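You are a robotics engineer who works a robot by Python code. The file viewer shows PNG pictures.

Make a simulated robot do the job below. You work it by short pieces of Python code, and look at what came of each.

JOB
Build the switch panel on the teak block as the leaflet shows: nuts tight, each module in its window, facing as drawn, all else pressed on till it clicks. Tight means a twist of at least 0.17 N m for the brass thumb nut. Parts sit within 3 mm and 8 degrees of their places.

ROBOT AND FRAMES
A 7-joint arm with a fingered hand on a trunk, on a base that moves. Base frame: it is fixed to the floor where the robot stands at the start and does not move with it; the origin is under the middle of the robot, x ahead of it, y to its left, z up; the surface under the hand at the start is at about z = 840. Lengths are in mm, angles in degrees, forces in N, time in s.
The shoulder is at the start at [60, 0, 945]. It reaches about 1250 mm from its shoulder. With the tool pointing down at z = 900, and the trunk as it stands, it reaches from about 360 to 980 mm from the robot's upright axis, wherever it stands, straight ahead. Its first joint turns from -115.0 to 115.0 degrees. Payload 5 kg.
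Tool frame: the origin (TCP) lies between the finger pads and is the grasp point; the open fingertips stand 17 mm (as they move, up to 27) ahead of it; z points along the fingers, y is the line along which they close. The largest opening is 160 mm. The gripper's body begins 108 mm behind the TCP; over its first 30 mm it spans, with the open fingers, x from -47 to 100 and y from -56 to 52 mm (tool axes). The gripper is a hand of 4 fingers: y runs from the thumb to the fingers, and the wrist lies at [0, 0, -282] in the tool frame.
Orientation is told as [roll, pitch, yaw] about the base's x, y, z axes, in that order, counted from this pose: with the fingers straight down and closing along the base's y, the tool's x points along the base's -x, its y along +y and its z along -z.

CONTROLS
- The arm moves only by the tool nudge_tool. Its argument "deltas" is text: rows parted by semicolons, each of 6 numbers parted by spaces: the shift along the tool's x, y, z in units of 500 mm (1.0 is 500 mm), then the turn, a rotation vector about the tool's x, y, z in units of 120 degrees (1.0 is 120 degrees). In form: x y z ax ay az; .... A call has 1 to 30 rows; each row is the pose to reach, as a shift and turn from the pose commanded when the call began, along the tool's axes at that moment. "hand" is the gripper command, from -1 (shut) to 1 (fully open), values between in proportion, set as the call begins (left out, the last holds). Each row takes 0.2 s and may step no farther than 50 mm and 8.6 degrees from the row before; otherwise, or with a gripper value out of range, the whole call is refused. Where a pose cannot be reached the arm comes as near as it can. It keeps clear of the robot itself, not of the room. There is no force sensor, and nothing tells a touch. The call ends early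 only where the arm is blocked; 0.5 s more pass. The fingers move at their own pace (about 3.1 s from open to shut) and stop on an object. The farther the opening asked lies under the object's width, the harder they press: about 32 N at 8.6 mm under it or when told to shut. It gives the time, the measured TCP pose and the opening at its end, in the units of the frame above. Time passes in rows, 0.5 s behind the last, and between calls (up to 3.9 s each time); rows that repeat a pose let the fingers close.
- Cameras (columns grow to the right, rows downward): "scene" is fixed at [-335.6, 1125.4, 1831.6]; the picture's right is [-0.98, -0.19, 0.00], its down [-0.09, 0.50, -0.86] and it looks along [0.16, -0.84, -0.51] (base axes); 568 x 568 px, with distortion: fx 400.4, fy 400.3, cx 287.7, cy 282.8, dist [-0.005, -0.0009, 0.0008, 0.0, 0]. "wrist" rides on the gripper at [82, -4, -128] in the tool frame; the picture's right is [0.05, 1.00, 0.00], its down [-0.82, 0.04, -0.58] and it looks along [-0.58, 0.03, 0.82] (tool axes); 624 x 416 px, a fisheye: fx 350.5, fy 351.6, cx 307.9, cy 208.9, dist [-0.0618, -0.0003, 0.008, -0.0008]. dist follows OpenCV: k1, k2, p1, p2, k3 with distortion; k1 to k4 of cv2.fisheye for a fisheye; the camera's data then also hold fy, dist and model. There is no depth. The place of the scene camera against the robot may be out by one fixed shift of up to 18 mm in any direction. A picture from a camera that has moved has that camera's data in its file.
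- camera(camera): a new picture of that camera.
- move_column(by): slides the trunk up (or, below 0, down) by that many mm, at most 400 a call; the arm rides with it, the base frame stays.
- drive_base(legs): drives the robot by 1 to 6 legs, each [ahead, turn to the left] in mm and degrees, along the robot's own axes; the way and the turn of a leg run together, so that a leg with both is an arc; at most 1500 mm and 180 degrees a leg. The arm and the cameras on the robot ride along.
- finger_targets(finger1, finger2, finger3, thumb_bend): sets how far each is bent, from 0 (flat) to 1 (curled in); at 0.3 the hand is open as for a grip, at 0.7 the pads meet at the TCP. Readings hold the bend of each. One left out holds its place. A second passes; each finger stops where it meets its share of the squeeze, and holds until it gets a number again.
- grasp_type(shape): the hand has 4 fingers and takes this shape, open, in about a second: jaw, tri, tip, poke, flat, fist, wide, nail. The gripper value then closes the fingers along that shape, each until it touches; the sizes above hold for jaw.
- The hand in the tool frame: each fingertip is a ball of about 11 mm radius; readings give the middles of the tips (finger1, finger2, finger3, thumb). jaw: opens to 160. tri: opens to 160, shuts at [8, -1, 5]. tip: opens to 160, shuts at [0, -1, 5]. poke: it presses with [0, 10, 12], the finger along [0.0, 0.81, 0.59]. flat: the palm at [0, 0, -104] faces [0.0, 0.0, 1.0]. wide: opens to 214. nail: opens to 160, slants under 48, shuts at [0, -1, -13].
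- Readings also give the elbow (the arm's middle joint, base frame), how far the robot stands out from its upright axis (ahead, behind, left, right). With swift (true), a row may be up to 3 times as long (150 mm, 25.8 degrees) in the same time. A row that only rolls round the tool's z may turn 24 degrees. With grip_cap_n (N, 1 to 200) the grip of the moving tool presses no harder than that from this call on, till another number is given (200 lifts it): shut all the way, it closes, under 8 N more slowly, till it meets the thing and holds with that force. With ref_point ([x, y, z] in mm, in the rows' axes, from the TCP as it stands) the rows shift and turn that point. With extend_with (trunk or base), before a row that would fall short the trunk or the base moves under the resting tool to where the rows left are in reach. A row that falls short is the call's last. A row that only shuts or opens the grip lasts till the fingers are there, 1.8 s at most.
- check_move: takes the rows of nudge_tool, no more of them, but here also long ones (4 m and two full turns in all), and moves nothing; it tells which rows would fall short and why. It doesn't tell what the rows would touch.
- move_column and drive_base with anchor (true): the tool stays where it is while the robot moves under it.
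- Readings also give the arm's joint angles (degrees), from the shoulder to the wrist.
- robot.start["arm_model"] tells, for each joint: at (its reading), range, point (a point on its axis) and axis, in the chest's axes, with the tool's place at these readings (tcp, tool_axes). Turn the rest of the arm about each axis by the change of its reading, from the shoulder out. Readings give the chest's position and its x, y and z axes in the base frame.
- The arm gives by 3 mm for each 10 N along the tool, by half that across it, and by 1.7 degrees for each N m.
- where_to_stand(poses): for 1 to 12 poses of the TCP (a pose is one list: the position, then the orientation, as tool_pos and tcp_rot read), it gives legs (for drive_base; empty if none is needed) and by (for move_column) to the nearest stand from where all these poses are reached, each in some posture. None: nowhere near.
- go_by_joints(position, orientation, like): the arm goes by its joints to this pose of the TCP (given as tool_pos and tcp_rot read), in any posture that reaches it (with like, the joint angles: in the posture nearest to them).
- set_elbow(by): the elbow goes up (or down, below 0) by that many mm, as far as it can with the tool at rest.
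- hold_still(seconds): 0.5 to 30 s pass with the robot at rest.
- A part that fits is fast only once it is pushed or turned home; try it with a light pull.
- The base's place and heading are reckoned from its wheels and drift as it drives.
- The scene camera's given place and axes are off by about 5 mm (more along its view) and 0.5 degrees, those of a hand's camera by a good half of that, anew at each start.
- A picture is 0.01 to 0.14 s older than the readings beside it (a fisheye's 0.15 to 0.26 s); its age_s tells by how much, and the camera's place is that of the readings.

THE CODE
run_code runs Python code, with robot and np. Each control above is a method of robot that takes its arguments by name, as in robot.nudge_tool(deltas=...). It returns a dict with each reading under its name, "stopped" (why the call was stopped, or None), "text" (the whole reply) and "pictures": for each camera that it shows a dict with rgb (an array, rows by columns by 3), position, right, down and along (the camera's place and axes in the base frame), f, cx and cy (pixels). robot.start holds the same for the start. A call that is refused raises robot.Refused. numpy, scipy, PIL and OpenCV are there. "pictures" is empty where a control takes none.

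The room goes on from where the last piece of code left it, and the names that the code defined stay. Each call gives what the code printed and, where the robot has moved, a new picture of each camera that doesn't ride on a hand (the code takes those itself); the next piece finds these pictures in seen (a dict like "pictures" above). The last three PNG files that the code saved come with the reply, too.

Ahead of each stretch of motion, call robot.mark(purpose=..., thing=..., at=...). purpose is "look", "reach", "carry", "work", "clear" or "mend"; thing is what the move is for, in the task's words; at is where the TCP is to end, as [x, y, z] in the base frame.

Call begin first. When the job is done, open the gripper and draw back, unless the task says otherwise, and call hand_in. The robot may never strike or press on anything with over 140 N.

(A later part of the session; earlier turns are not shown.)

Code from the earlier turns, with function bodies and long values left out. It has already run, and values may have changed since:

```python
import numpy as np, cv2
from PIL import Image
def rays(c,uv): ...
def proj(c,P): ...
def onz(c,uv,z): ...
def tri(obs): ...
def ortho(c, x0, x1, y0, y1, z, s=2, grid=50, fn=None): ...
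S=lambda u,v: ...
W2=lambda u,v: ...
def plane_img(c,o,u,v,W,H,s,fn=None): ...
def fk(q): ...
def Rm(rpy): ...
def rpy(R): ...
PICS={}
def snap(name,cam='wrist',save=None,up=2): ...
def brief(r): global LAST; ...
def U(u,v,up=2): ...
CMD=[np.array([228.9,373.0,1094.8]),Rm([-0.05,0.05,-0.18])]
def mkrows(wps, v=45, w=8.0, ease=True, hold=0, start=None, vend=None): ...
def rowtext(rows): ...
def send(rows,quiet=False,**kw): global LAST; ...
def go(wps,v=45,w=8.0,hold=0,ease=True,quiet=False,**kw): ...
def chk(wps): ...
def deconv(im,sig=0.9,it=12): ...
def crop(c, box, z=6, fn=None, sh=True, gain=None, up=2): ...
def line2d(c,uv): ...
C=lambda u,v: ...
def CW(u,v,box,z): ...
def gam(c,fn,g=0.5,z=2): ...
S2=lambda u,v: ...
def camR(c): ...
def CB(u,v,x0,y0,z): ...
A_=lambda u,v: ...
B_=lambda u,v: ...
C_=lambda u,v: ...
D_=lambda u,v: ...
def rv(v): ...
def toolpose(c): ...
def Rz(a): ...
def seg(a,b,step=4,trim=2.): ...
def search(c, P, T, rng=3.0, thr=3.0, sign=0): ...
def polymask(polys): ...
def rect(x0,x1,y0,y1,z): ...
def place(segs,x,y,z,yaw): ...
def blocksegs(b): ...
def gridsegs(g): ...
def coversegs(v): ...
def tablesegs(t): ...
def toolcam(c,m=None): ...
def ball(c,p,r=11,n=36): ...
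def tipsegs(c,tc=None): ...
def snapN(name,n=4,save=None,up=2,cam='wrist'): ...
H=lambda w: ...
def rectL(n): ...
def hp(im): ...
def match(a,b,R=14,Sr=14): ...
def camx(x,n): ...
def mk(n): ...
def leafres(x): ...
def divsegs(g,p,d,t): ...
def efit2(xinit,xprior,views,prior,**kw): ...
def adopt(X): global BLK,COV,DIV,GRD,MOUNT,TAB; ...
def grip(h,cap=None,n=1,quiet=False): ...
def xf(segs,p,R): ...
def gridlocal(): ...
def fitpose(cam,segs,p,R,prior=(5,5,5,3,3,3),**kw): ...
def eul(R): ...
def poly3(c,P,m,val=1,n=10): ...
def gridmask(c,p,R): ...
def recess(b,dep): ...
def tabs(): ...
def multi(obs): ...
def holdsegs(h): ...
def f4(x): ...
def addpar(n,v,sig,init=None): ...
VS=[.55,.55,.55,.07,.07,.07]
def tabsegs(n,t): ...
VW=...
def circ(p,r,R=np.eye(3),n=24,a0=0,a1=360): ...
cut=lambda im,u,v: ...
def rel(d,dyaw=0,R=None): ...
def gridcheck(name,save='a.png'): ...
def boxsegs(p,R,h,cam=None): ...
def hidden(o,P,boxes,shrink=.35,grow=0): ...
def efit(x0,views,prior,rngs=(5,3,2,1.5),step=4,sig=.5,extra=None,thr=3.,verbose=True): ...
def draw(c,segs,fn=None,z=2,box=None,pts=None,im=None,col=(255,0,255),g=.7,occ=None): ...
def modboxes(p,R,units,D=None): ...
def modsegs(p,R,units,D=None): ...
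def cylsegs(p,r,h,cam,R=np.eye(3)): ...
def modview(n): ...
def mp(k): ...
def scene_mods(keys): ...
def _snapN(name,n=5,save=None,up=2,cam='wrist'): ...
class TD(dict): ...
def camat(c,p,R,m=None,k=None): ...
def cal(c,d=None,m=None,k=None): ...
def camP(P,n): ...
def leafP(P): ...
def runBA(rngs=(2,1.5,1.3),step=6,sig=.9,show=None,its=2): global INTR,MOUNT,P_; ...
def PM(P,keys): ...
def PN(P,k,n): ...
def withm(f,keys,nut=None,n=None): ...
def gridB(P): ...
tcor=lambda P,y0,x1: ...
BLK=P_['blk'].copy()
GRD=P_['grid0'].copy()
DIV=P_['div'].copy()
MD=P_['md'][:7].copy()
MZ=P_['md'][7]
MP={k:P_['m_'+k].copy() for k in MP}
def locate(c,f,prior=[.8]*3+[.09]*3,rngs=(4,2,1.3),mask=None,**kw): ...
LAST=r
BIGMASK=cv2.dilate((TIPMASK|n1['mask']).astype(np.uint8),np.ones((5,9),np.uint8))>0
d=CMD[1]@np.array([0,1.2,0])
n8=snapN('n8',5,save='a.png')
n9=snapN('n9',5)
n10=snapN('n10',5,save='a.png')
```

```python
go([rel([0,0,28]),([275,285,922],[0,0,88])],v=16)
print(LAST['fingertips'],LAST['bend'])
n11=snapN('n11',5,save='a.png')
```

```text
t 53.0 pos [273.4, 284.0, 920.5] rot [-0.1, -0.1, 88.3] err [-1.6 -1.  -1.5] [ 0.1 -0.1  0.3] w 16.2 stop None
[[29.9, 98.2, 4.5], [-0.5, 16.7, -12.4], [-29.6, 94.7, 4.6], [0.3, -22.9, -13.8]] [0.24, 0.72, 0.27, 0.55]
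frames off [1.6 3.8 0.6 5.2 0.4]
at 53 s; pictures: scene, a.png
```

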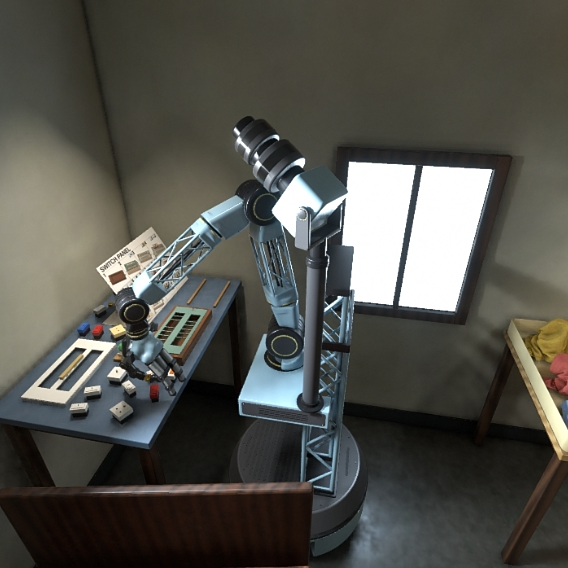

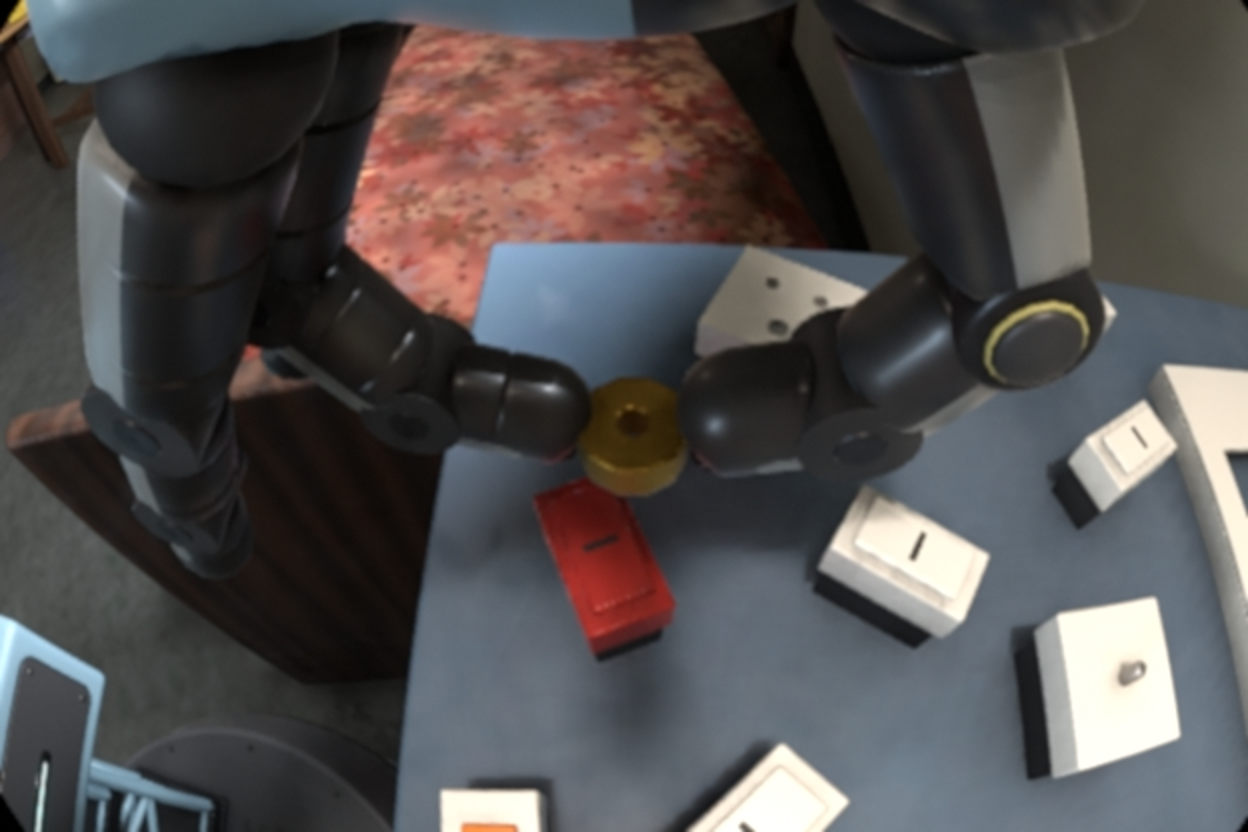

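```python
def blobc(c,uv0,r=7,dark=True):
    g=c['rgb'].astype(float).sum(2); u,v=uv0
    for i in range(4):
        Y,X_=np.mgrid[int(v)-r-1:int(v)+r+2,int(u)-r-1:int(u)+r+2]; m=np.hypot(X_-u,Y-v)<=r; w=g[Y,X_]
        w=-w if dark else w; w=np.clip(w-np.percentile(w[m],55),0,None)*m; u,v=(w*X_).sum()/w.sum(),(w*Y).sum()/w.sum()
    return np.array([u,v])
def nut_in_hand(c,z0,box=None,fn=None,xy=(0,0),rngs=(4,2,1.3)):
    tc=toolcam(c); Rd=np.diag([1,-1,-1.]); tc['mask']=None
    def f(x):
        p=x[:3]; return tc,circ(p,x[3],Rd,8,-48,48)+circ(p,x[3],Rd,8,132,228)+circ(p+[0,0,x[4]],x[3],Rd,10,-62,62)
    x,sd=efit([xy[0],xy[1],z0,11.7,8.8],[f],[5,5,.5,.2,.5],rngs=rngs,step=1.5,thr=1.5,verbose=False)
    if fn: draw(tc,f(x)[1],fn,z=10,box=(540,340,730,540),pts=[x[:3]],g=.5)
    return x
NH=nut_in_hand(n11,-7.9,fn='b.png'); print(NH)
for n in ('n8','n9'): print(n,nut_in_hand(PICS[n],PICS[n]['true'][0][2]-846.8))
SL=BLK[:3]+Rz(BLK[3])@[24.9,126.6,13.4]; SR=BLK[:3]+Rz(BLK[3])@[-12.1,-127.1,13.4]; print(SL,SR)
Rs=Rm([0,0,-28]); ps=SL-Rs@[NH[0],NH[1],0]; ps[2]=917
go([(ps+[-15,40,8],[0,0,-5]),(ps,Rs)],v=20,w=8.3)
n12=snapN('n12',5,save='a.png')
```

```text
[ 0.64  0.24 -8.11 11.67 11.28]
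n8 [ 1.03  0.07 -7.96 12.01  9.14]
n9 [ 1.41  0.37 -9.49 12.01  9.12]
[346.96  94.86 891.43] [ 310.11 -158.86  891.43]
t 56.5 pos [347.4, 93.5, 915.0] rot [-0.1, 0.0, -27.7] err [-0.  -0.8 -2. ] [-0.1  0.   0.3] w 16.5 stop None
frames off [2.6 0.2 5.2 0.9 1.5]
at 56 s; pictures: scene, b.png, a.png
```

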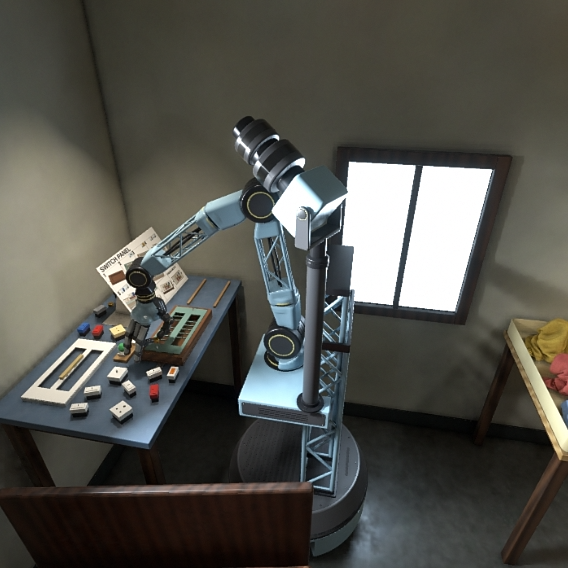

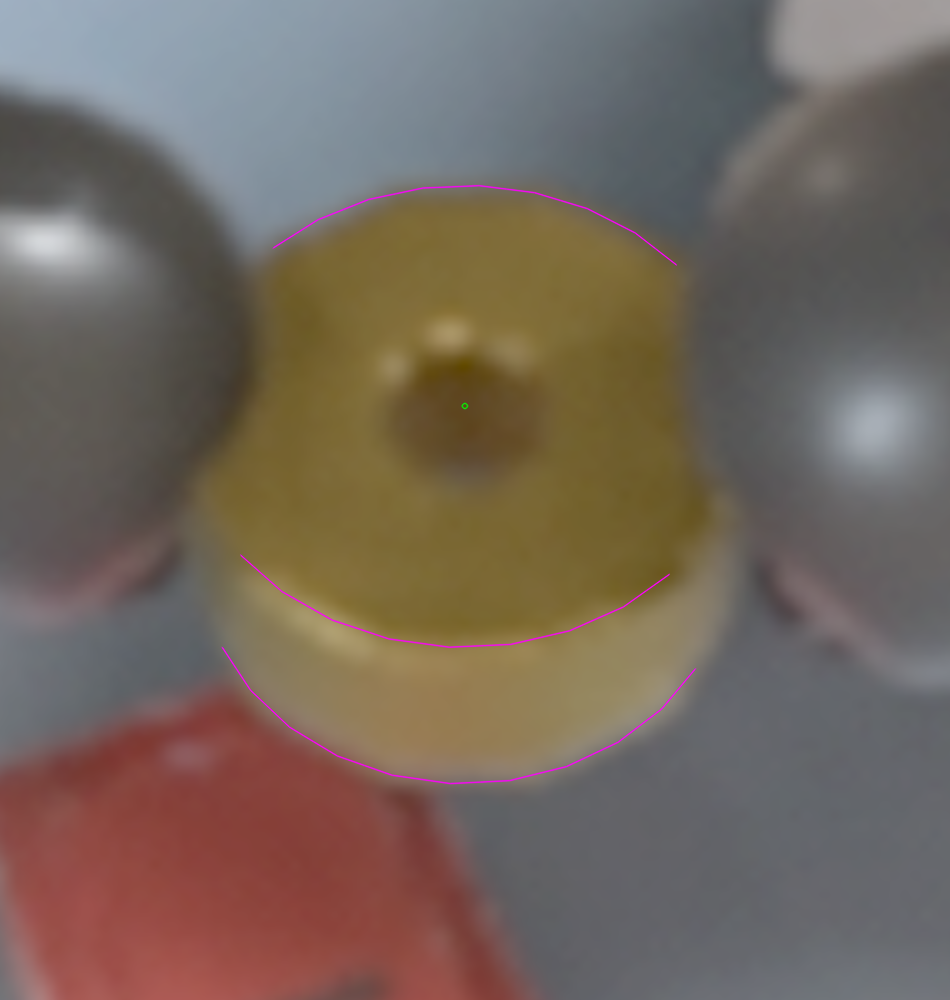

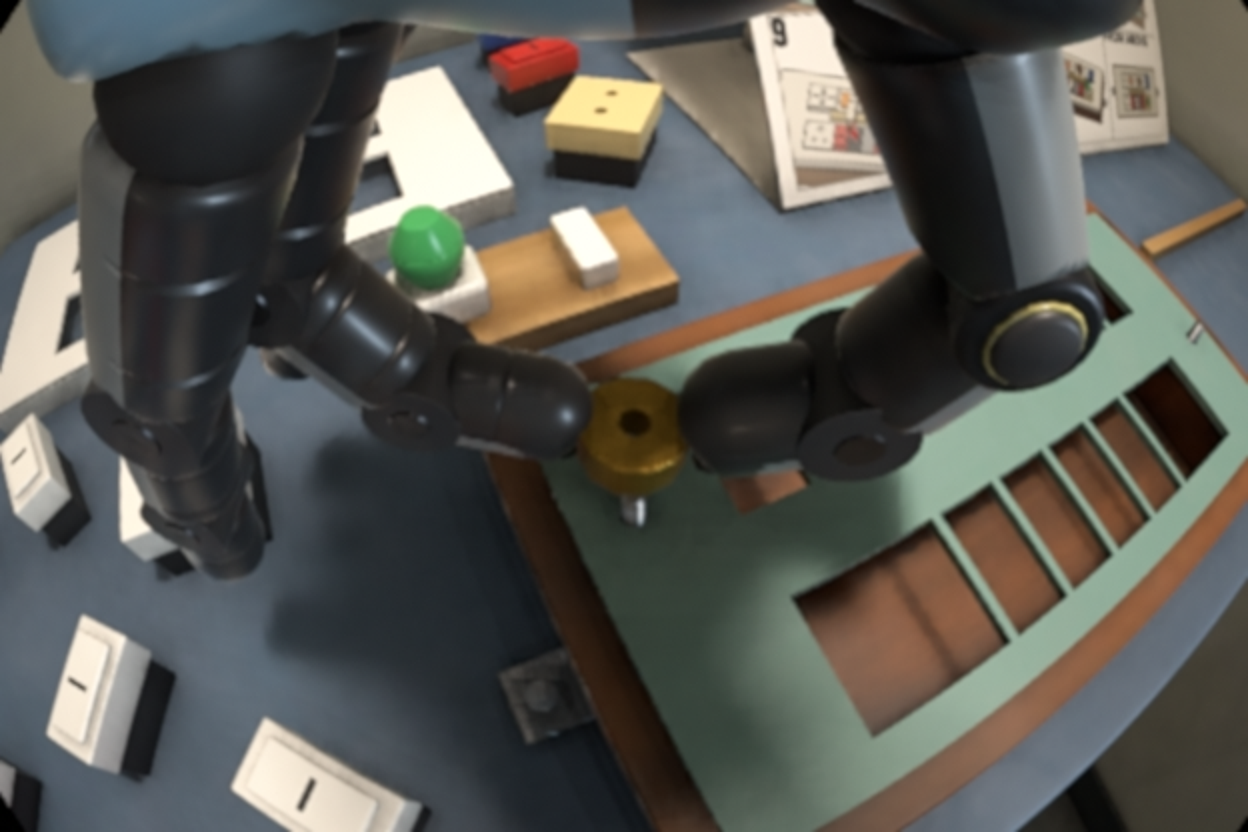

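```python
NAILMASK=polymask([[(0,0),(415,0),(350,240),(480,335),(590,360),(690,360),(810,310),(915,250),(815,40),(420,50),(0,0)],[(0,0),(415,0),(350,240),(480,335),(700,350),(700,510),(570,500),(360,460),(270,390),(285,560),(200,590),(120,510),(70,410),(70,110)],[(800,0),(1248,0),(1085,50),(1115,340),(1080,395),(930,445),(900,495),(680,490),(680,340),(810,300),(910,250)]])
panel=lambda P:blocksegs(P['blk'])[:4]+gridB(P)
c=locate(n12,withm(lambda P:panel(P)+holdsegs(P['hold']),['wh1','wh2','yel','redB']),mask=NAILMASK)
tp,tR=n12['true']
NH=nut_in_hand(n12,-8.0); print(NH)
NH=np.array([1.1,NH[1],-8.0]); nw=tp+tR@NH; print('nut top',nw,'stud',SL,nw-SL)
Sg=circ(SL,3)+circ(SL-[0,0,9.9],3)+circ(nw,12)+circ(nw-[0,0,9],12)
draw(c,Sg+panel(P_),'a.png',z=10,box=(530,350,740,560),g=.5);
```

```text
n,med|r| [(521, 0.19)]
vis-cmd [ 0.28 -0.39 -1.4 ] [-0.11  0.15  0.12] sd [0.07 0.07 0.09]
[ 1.    0.27 -8.12 11.77  9.78]
nut top [346.86  94.72 923.6 ] stud [346.96  94.86 891.43] [-0.1  -0.14 32.17]
at 56 s; pictures: a.png
```

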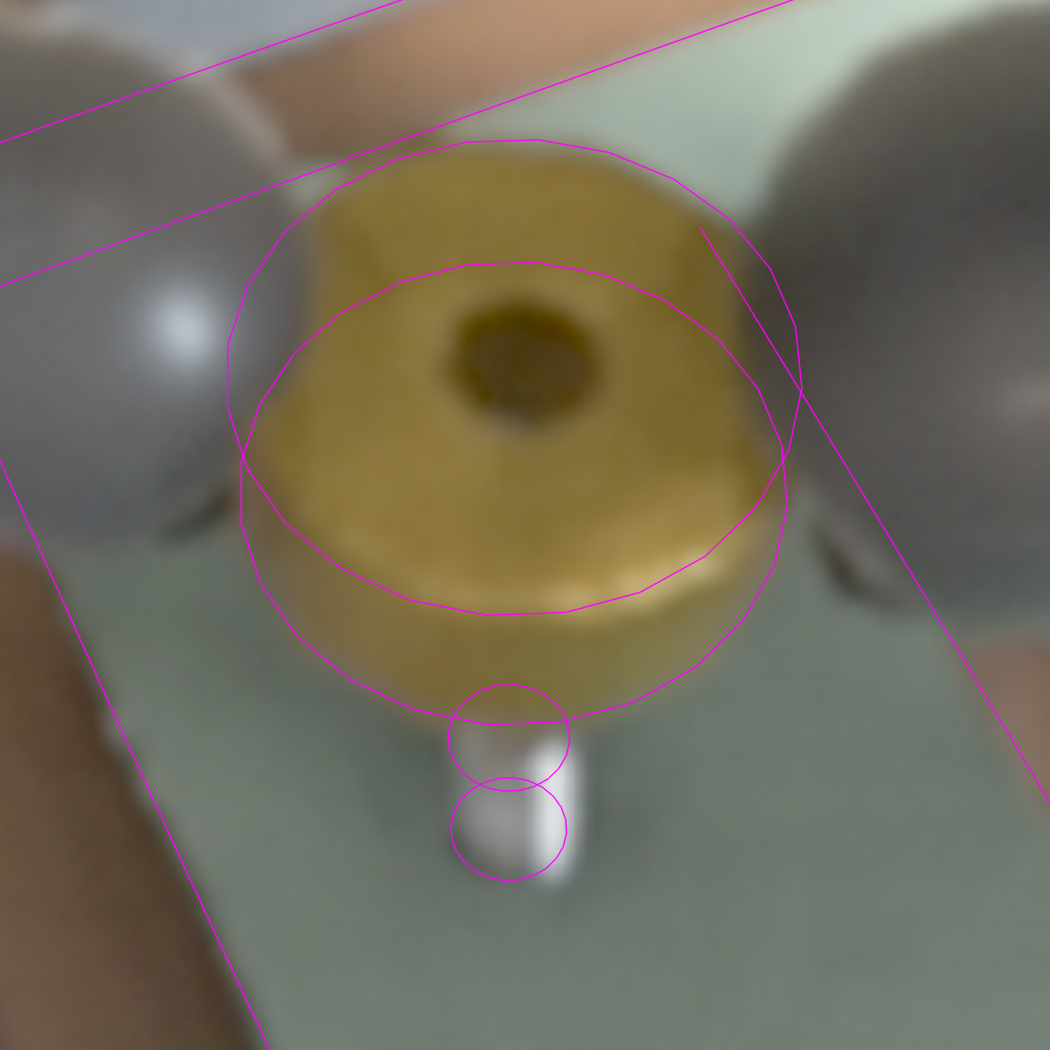

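```python
send([rel([0,0,z]) for z in (-6,-13,-19,-22)])
n13=snapN('n13',5,save='a.png')
c=locate(n13,withm(lambda P:panel(P)+holdsegs(P['hold']),['wh1','wh2','yel','redB']),mask=NAILMASK)
tp,tR=n13['true']; h=nut_in_hand(n13,-8.0); print(h); print(tp+tR@np.r_[h[:2],-8]-SL)
```

```text
t 57.5 pos [348.7, 96.2, 894.6] rot [-0.2, -0.1, -28.1] err [ 1.3  1.9 -0.4] [-0.2  0.  -0.1] w 16.5 stop None
n,med|r| [(506, 0.22)]
vis-cmd [0.74 0.1  0.2 ] [-0.28  0.06 -0.2 ] sd [0.06 0.07 0.08]
[ 0.94  0.36 -8.16 11.84  9.81]
[ 0.55  0.39 11.77]
at 58 s; pictures: scene, a.png
```

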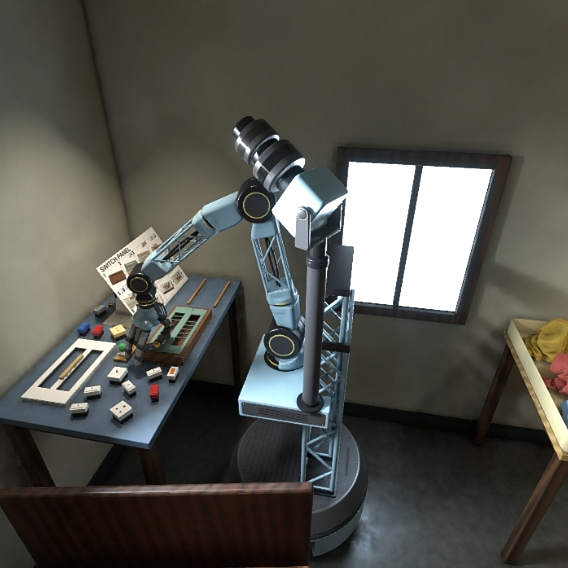

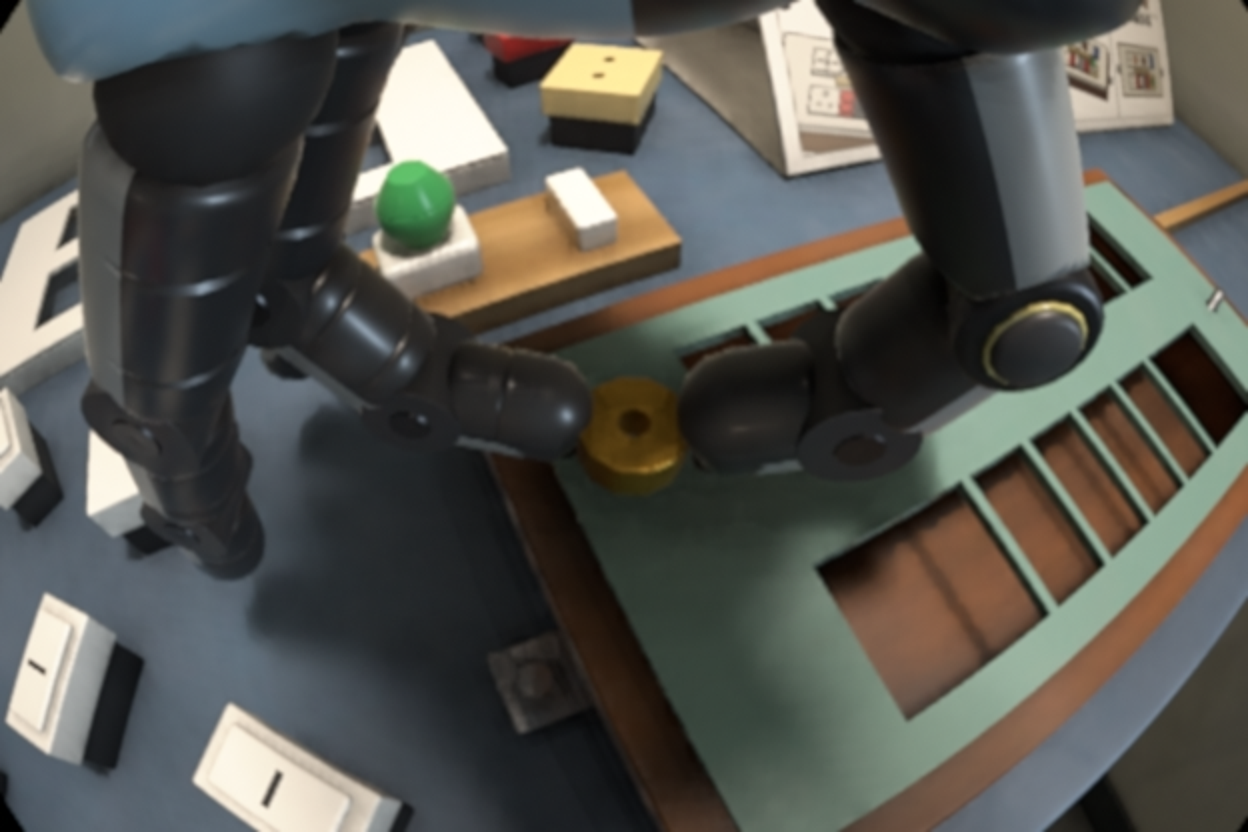

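```python
def nutcheck(name,S,f,mask=NAILMASK,z0=-8.,save='a.png'):
    n=snapN(name,5,save=save); c=locate(n,f,mask=mask)
    tp,tR=n['true']; h=nut_in_hand(n,z0); print('in hand',h,'top-stud',tp+tR@np.r_[h[:2],z0]-S); return n
fL=withm(lambda P:panel(P)+holdsegs(P['hold']),['wh1','wh2','yel','redB'])
send([rel([-.5,-.4,z]) for z in (-1.5,-4,-6)])
nutcheck('n14',SL,fL);
```

```text
t 58.4 pos [348.7, 93.6, 887.6] rot [-0.2, 0.0, -28.1] err [ 1.8 -0.3 -1.4] [-0.2  0.1 -0.1] w 16.5 stop None
n,med|r| [(504, 0.22)]
vis-cmd [ 0.76 -0.08 -0.25] [-0.27  0.11 -0.18] sd [0.05 0.06 0.08]
in hand [ 0.88  0.19 -8.26 12.11  8.92] top-stud [ 0.04 -0.38  5.32]
at 58 s; pictures: scene, a.png
```

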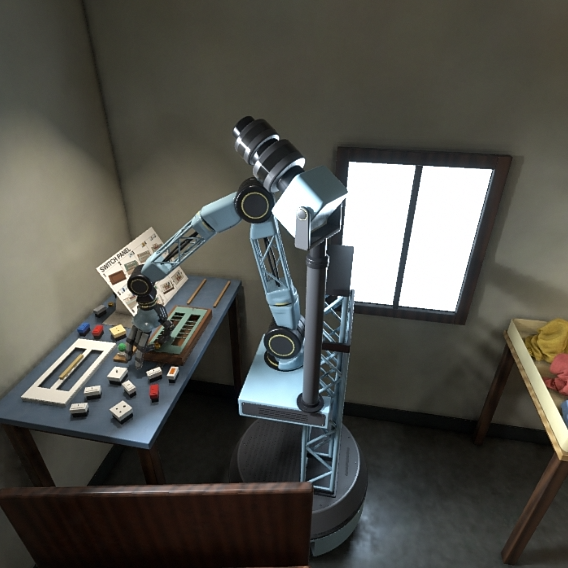

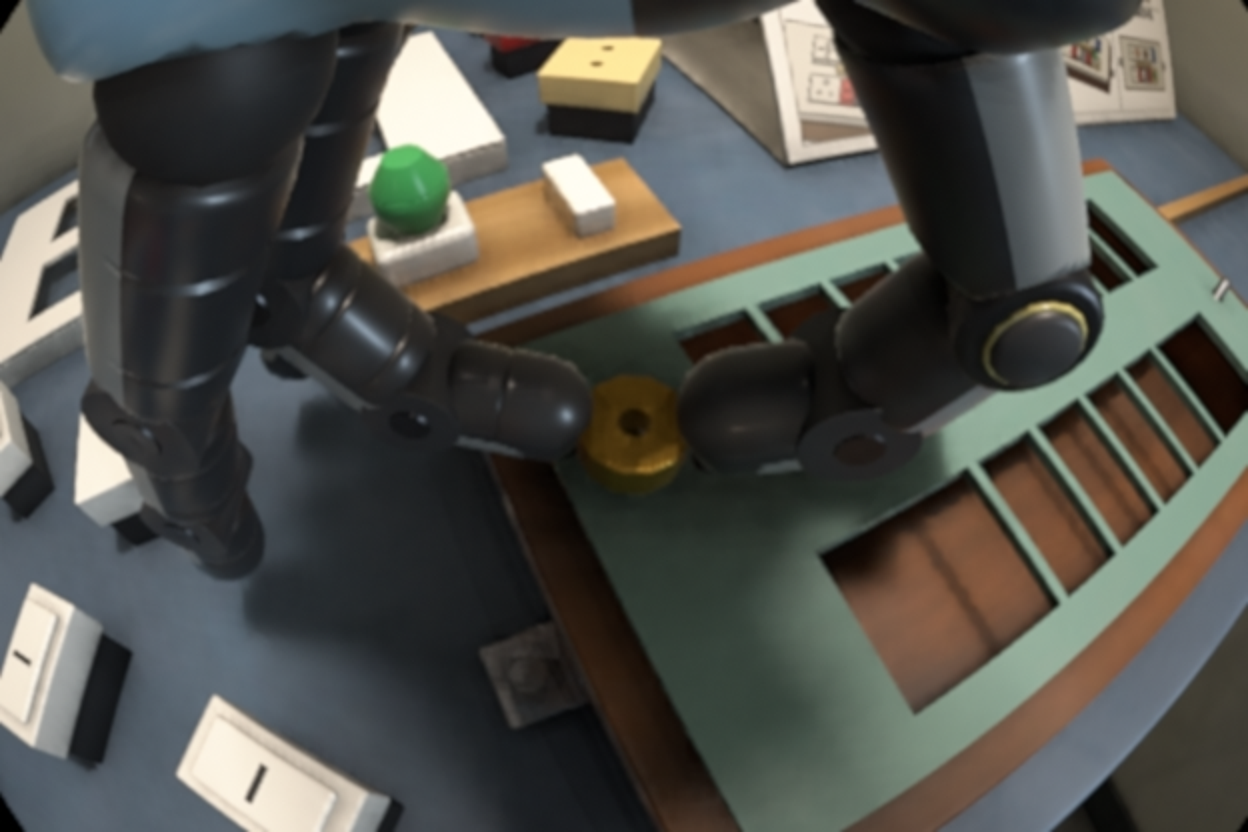

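```python
robot.mark(purpose='work',thing='brass thumb nut: start it on the thread',at=[347,94,886])
send([rel([0,0.2,z]) for z in (-1.5,-3)])
nutcheck('n15',SL,fL);
Image.fromarray(np.vstack([crop(PICS[n],(440,330,880,520),5,gain=2.2) for n in('n13','n14','n15')])).save('b.png')
```

```text
t 59.2 pos [347.3, 94.0, 887.6] rot [-0.2, -0.1, -28.1] err [ 0.4 -0.1  1.6] [-0.2  0.  -0.1] w 17.0 stop None
n,med|r| [(509, 0.22)]
vis-cmd [ 1.   -0.59  0.19] [-0.3   0.06 -0.16] sd [0.05 0.06 0.08]
in hand [ 0.23  0.16 -8.3  12.15  9.  ] top-stud [ 0.83 -1.01  2.76]
at 59 s; pictures: scene, a.png, b.png
```

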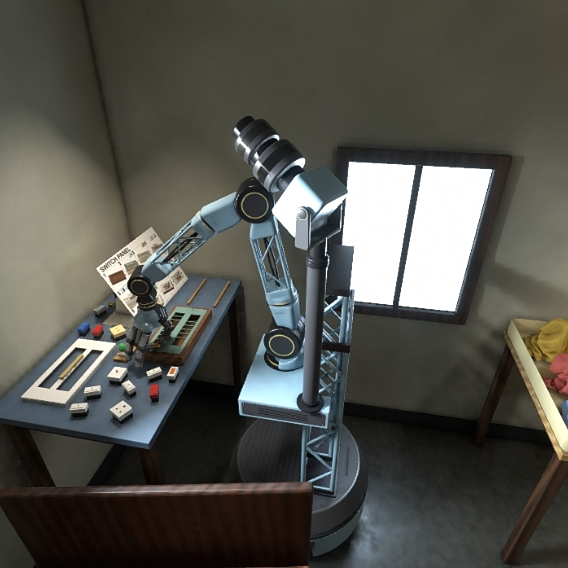

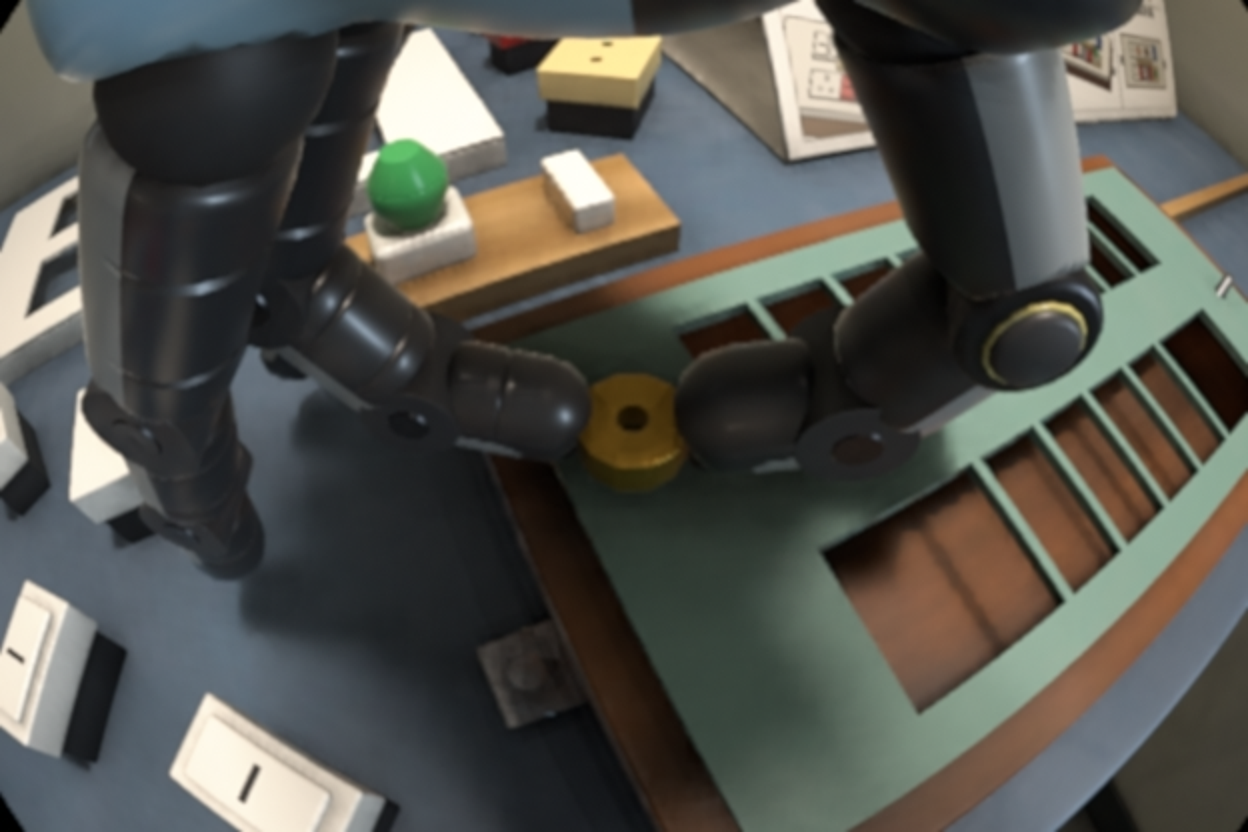

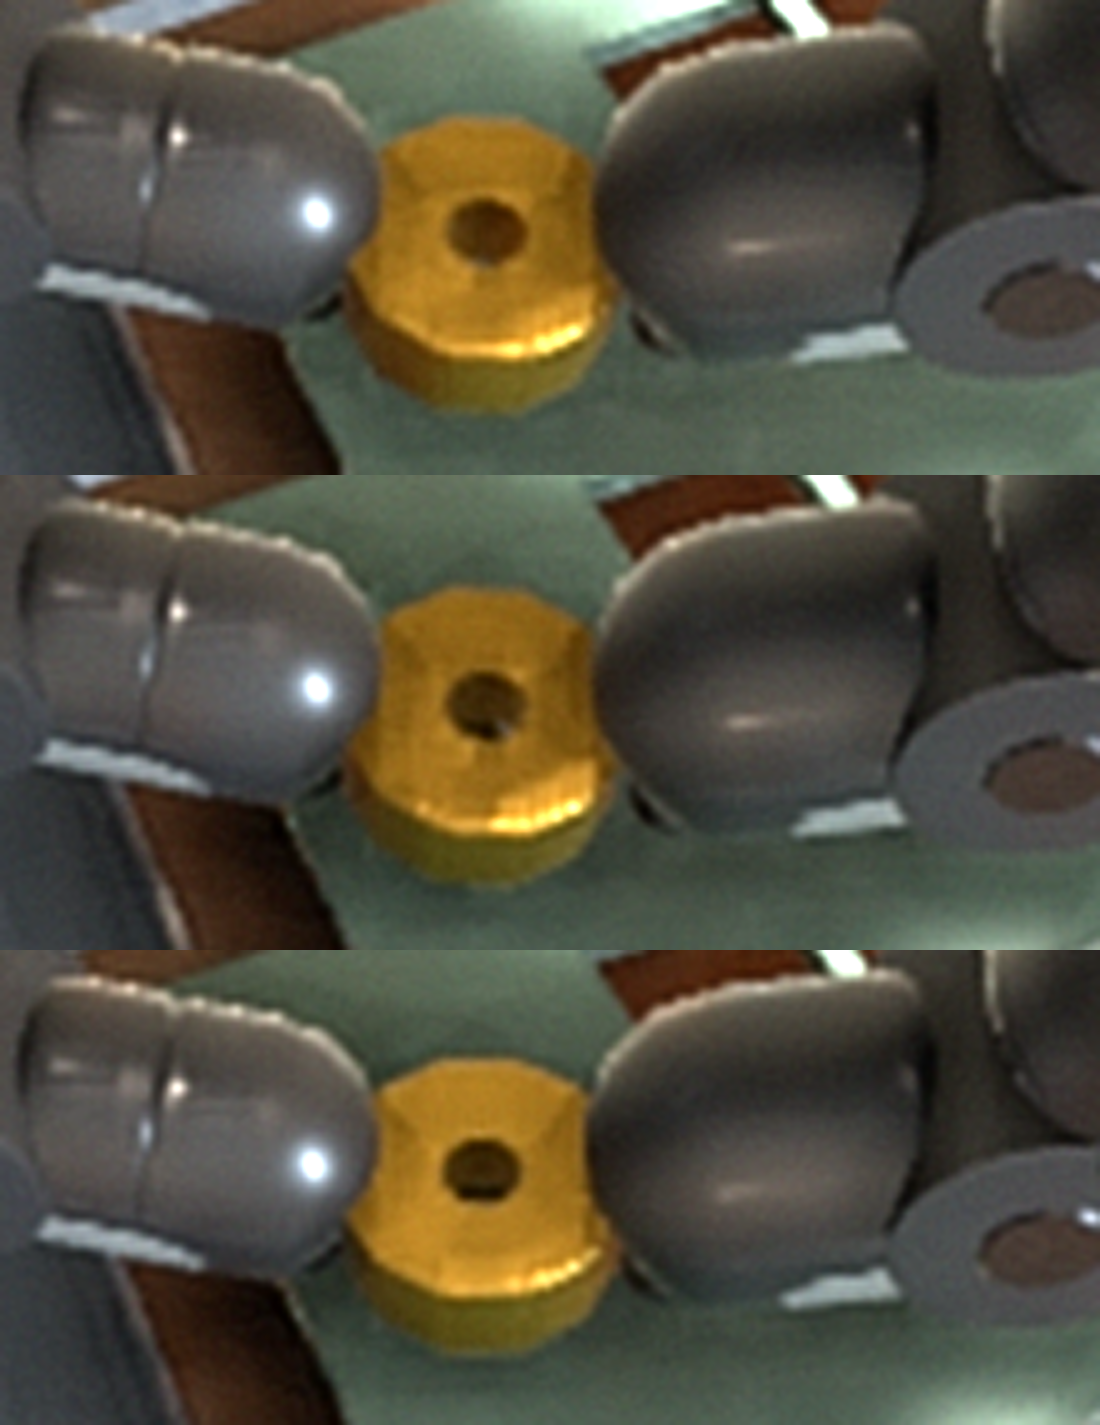

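```python
send([rel([0,0,1.5]),rel([0,0,2]),rel([0,0,10]),rel([0,0,25])],hand=H(40))
r=robot.grasp_type(shape='jaw'); LAST=r
def spin(p,y0,y1,rate=23.5,z1=None,first=False):
    n=int(np.ceil(abs(y1-y0)/rate)); z1=p[2] if z1 is None else z1
    return [(np.array([p[0],p[1],p[2]+(z1-p[2])*t]),Rm([0,0,y0+(y1-y0)*t])) for t in np.linspace(0,1,n+1)[(0 if first else 1):]]
PL=np.r_[SL[:2]-[.5,0],0]
chk([(PL+[0,0,905],[0,0,30]),(PL+[0,0,905],[0,0,88])])
rows=[(PL+[0,0,CMD[0][2]],CMD[1].copy())]+spin(PL+[0,0,CMD[0][2]],-28,88,rate=12)
rows+=[(PL+[0,0,z],Rm([0,0,88])) for z in (907,903.5)]
send(rows,hand=H(36)); print(LAST['joint angles'],LAST['fingertips'])
j1=snapN('j1',5,save='a.png')
```

```text
t 60.5 pos [348.9, 94.4, 910.6] rot [-0.1, -0.1, -28.1] err [ 2.   0.3 -0.4] [-0.1 -0.  -0.1] w 34.2 stop None
every row is in reach
fingertips at the last pose, as now bent (base frame): [[253.0, 68.0, 898.0], [257.0, 98.0, 897.0], [257.0, 128.0, 895.0], [434.0, 92.0, 899.0]]
t 66.5 pos [346.9, 95.8, 902.3] rot [0.1, -0.1, 88.1] err [ 0.4  0.9 -1.2] [0.1 0.1 0.1] w 37.0 stop None
[7.2, 4.7, 20.0, 124.3, -2.0, 51.3, -164.3] [[29.8, 29.2, 5.4], [-0.2, 28.0, 5.4], [-29.5, 27.9, 6.6], [0.0, -30.9, 4.0]]
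at 67 s; pictures: scene, a.png
```

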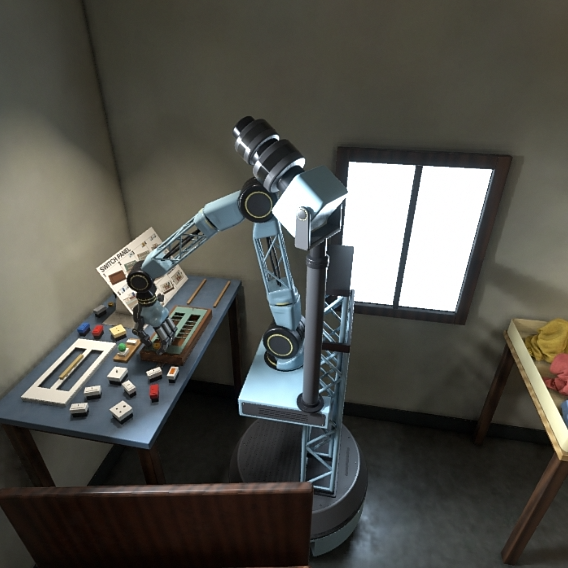

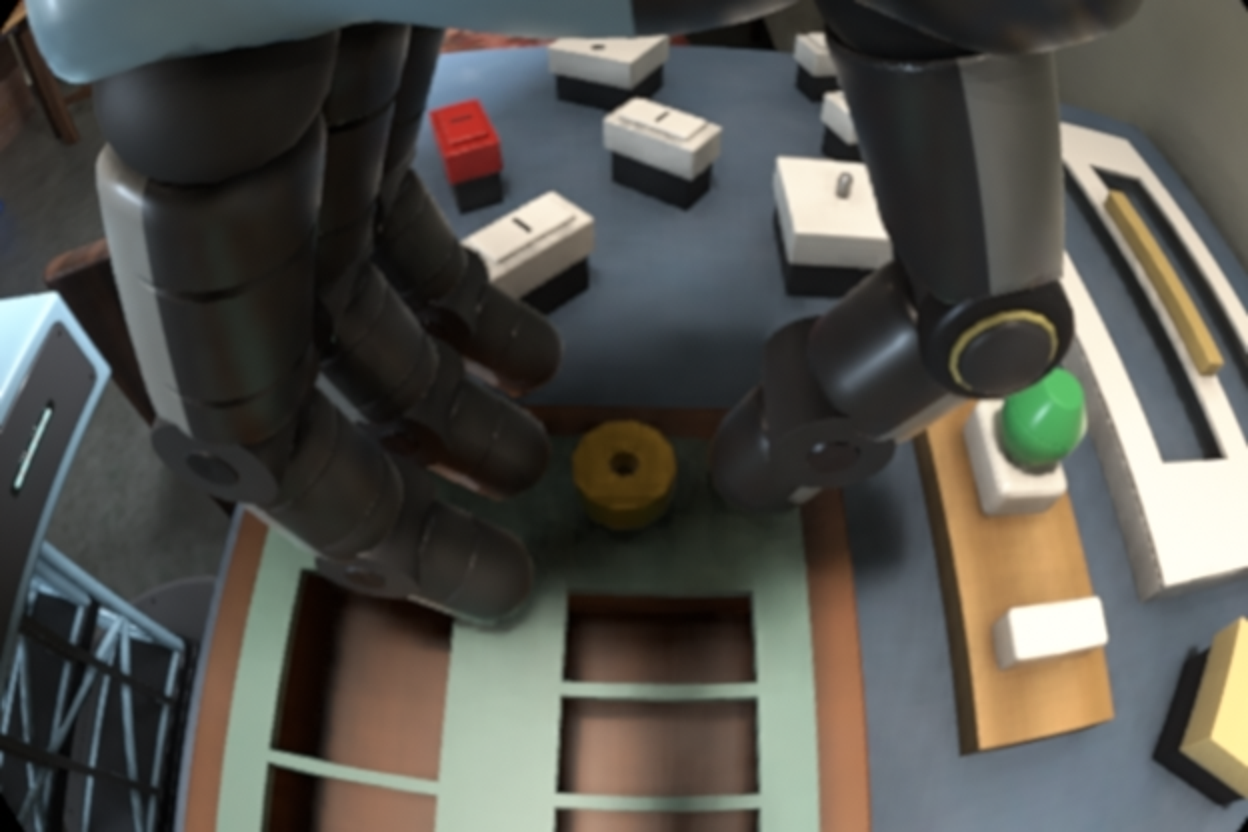

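```python
JCMASK=polymask([[(0,0),(450,0),(425,165),(500,250),(575,320),(570,480),(545,530),(545,620),(480,645),(300,590),(140,470),(85,180),(85,90),(0,90)],[(0,0),(1248,0),(1068,50),(1085,340),(1055,400),(930,435),(905,490),(800,525),(700,505),(700,420),(755,320),(880,255),(815,40),(420,50)]])
j1['mask']=JCMASK
for n,f in (('n12',fL),('n14',fL),('j1',withm(lambda P:panel(P)+holdsegs(P['hold']),['wh1','wh2','redA','dim','sock']))):
    if n=='j1': locate(j1,f)
    addpar(n,np.zeros(6),VS,PICS[n]['d']); VW[n]=f
runBA(rngs=(1.5,1.3),show=['mount','md','blk','gridB','grid0','div','hold','j1','n12','n14','g7','n3'])
def sync():
    global BLK,GRD,DIV,MD,MZ,MP,SL,SR,GZ
    BLK=P_['blk'].copy(); GRD=P_['grid0'].copy(); DIV=P_['div'].copy(); MD=P_['md'][:7].copy(); MZ=P_['md'][7]; MP={k:P_['m_'+k].copy() for k in MP}
    SL=BLK[:3]+Rz(BLK[3])@[24.9,126.6,13.4]; SR=BLK[:3]+Rz(BLK[3])@[-12.1,-127.1,13.4]; GZ=BLK[2]+P_['gridB'][2]
sync()
def nutfit(c,S,z0,fn=None,free=.15,arcs=((-60,60),(120,240))):
    v=c['position']-S; a=np.degrees(np.arctan2(v[1],v[0]))
    def f(x):
        p=x[:3]; return c,sum([circ(p,x[3],np.eye(3),10,a+u,a+w) for u,w in arcs],[])+circ(p-[0,0,x[4]],x[3],np.eye(3),10,a-62,a+62)
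    cc=dict(c); cc['mask']=None; c=cc
    x,sd=efit([S[0],S[1],z0,11.9,9.2],[f],[free,free,5,.1,.2],rngs=(4,2,1.3),step=1.5,thr=1.2,verbose=False)
    if fn:
        uv=(np.array([623,415])-proj(c,x[:3])[0])*2
        draw(c,f(x)[1],fn,z=8,box=(uv[0]-110,uv[1]-80,uv[0]+110,uv[1]+110),pts=[x[:3]],g=.5)
    print('nut',x,'top above grid',round(x[2]-GZ,2)); return x
c=cal(j1); print('tool',j1['tp'][0]+j1['d'][:3],'SL',SL,'GZ',GZ)
nutfit(c,SL,895,'a.png');
```

```text
n,med|r| [(570, 0.19)]
vis-cmd [3.03 0.27 0.39] [ 0.02 -0.03  0.21] sd [0.06 0.06 0.08]
{'w0': 0.19, 'w1': 0.18, 'w2': 0.21, 'g1': 0.2, 'g2': 0.16, 'g4': 0.18, 'n1': 0.27, 'n2': 0.32, 'n3': 0.25, 'g5': 0.11, 'g6': 0.09, 'g7': 0.14, 'n12': 0.16, 'n14': 0.2, 'j1': 0.18, 'x': 0.24}
mount [ 2.46 -0.49 -0.31 -0.14 -0.25 -0.17] +- [0.2  0.21 0.82 0.03 0.03 0.03]
blk [321.83 -31.93 878.24   0.04 162.2  310.65 122.26 217.03] +- [0.19 0.21 0.85 0.03 0.19 0.3  0.22 0.41]
grid0 [ 318.86 -371.52  854.41    0.08  136.67  285.62   12.83   55.32  100.62] +- [0.24 0.41 0.87 0.05 0.19 0.39 0.04 0.09 0.16]
div [25.6   3.45  3.  ] +- [0.04 0.06 2.  ]
hold [471.95  88.28 852.     0.05  52.48 120.23] +- [0.42 0.26 0.94 0.14 0.2  0.37]
md [ 46.19  24.79  15.43  41.23  21.04  19.38  26.12 873.67] +- [0.1  0.08 0.11 0.15 0.15 0.15 0.16 0.85]
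n3 [ 0.36  0.17  0.94 -0.04 -0.06  0.07] +- 
g7 [-0.17  0.38 -0.91 -0.02  0.   -0.04] +- 
gridB [-0.15  0.07  3.67 -0.04] +- [0.07 0.19 0.21 0.04]
n12 [ 0.11  0.31  0.38  0.02  0.04 -0.05] +- 
n14 [-0.68 -0.33  0.31 -0.08  0.02 -0.07] +- 
j1 [ 1.03 -0.13  0.43  0.01 -0.03  0.13] +- 
tool [348.81  95.5  903.7 ] SL [346.65  94.69 891.64] GZ 881.909059745048
nut [346.77  94.66 895.03  11.92   9.56] top above grid 13.12
at 67 s; pictures: a.png
```

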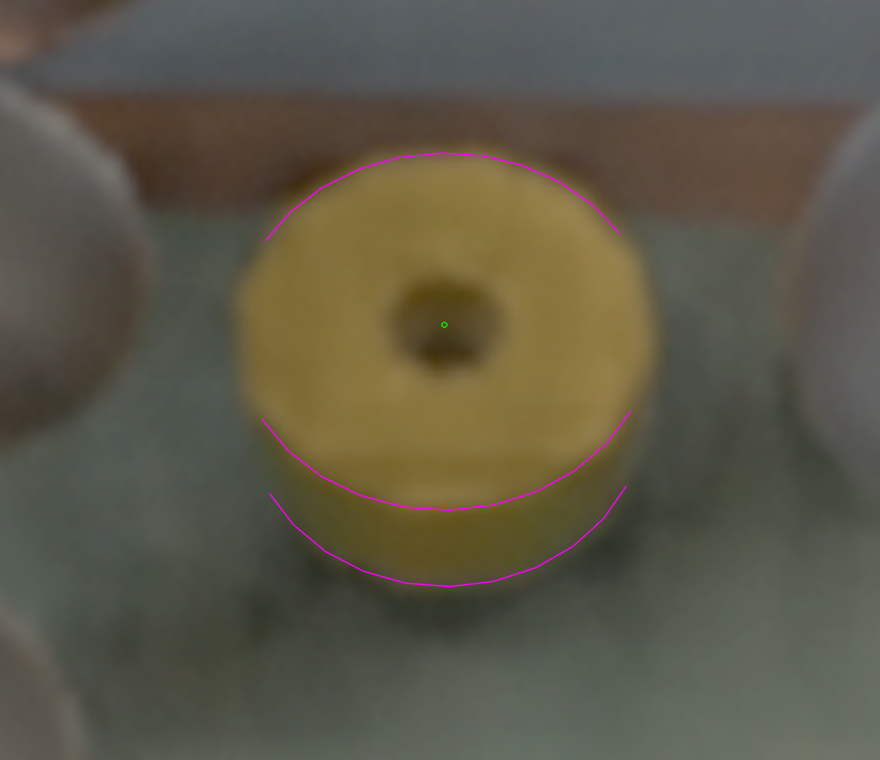

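```python
robot.mark(purpose='work',thing='brass thumb nut: screw it down',at=[346,94.5,902.5])
PS=np.array([CMD[0][0]-1.4,CMD[0][1]-.5,CMD[0][2]-.9])
a=(PS.copy(),Rm([0,0,88]))
send([a,a],hand=-1,grip_cap_n=12); print(LAST['fingertips'])
snapN('j2',3,save='b.png')
send(spin(PS,88,-242)); print(LAST['joint angles'],LAST['fingertips'])
j3=snapN('j3',5,save='a.png')
```

```text
t 67.4 pos [345.7, 94.4, 903.5] rot [-0.3, 0.1, 88.1] err [0.6 0.  0.9] [-0.1 -0.3  0.1] w 23.5 stop None
[[28.8, 20.0, 6.3], [0.4, 21.3, 5.8], [-30.2, 20.7, 5.5], [-0.8, -24.6, 4.3]]
t 71.6 pos [345.6, 93.6, 902.8] rot [-0.2, 0.1, 117.7] err [ 0.5 -0.8  0.2] [ 0.  -0.2 -0.3] w 8.4 stop None
[-10.5, 4.3, 1.2, 124.5, -0.2, 51.0, 163.9] [[30.7, -3.2, 4.8], [0.3, 19.3, 6.5], [-29.7, 2.2, 3.9], [-0.3, -20.3, 2.7]]
frames off [0.4 0.6 2.6 0.8 1.1]
at 72 s; pictures: scene, b.png, a.png
```

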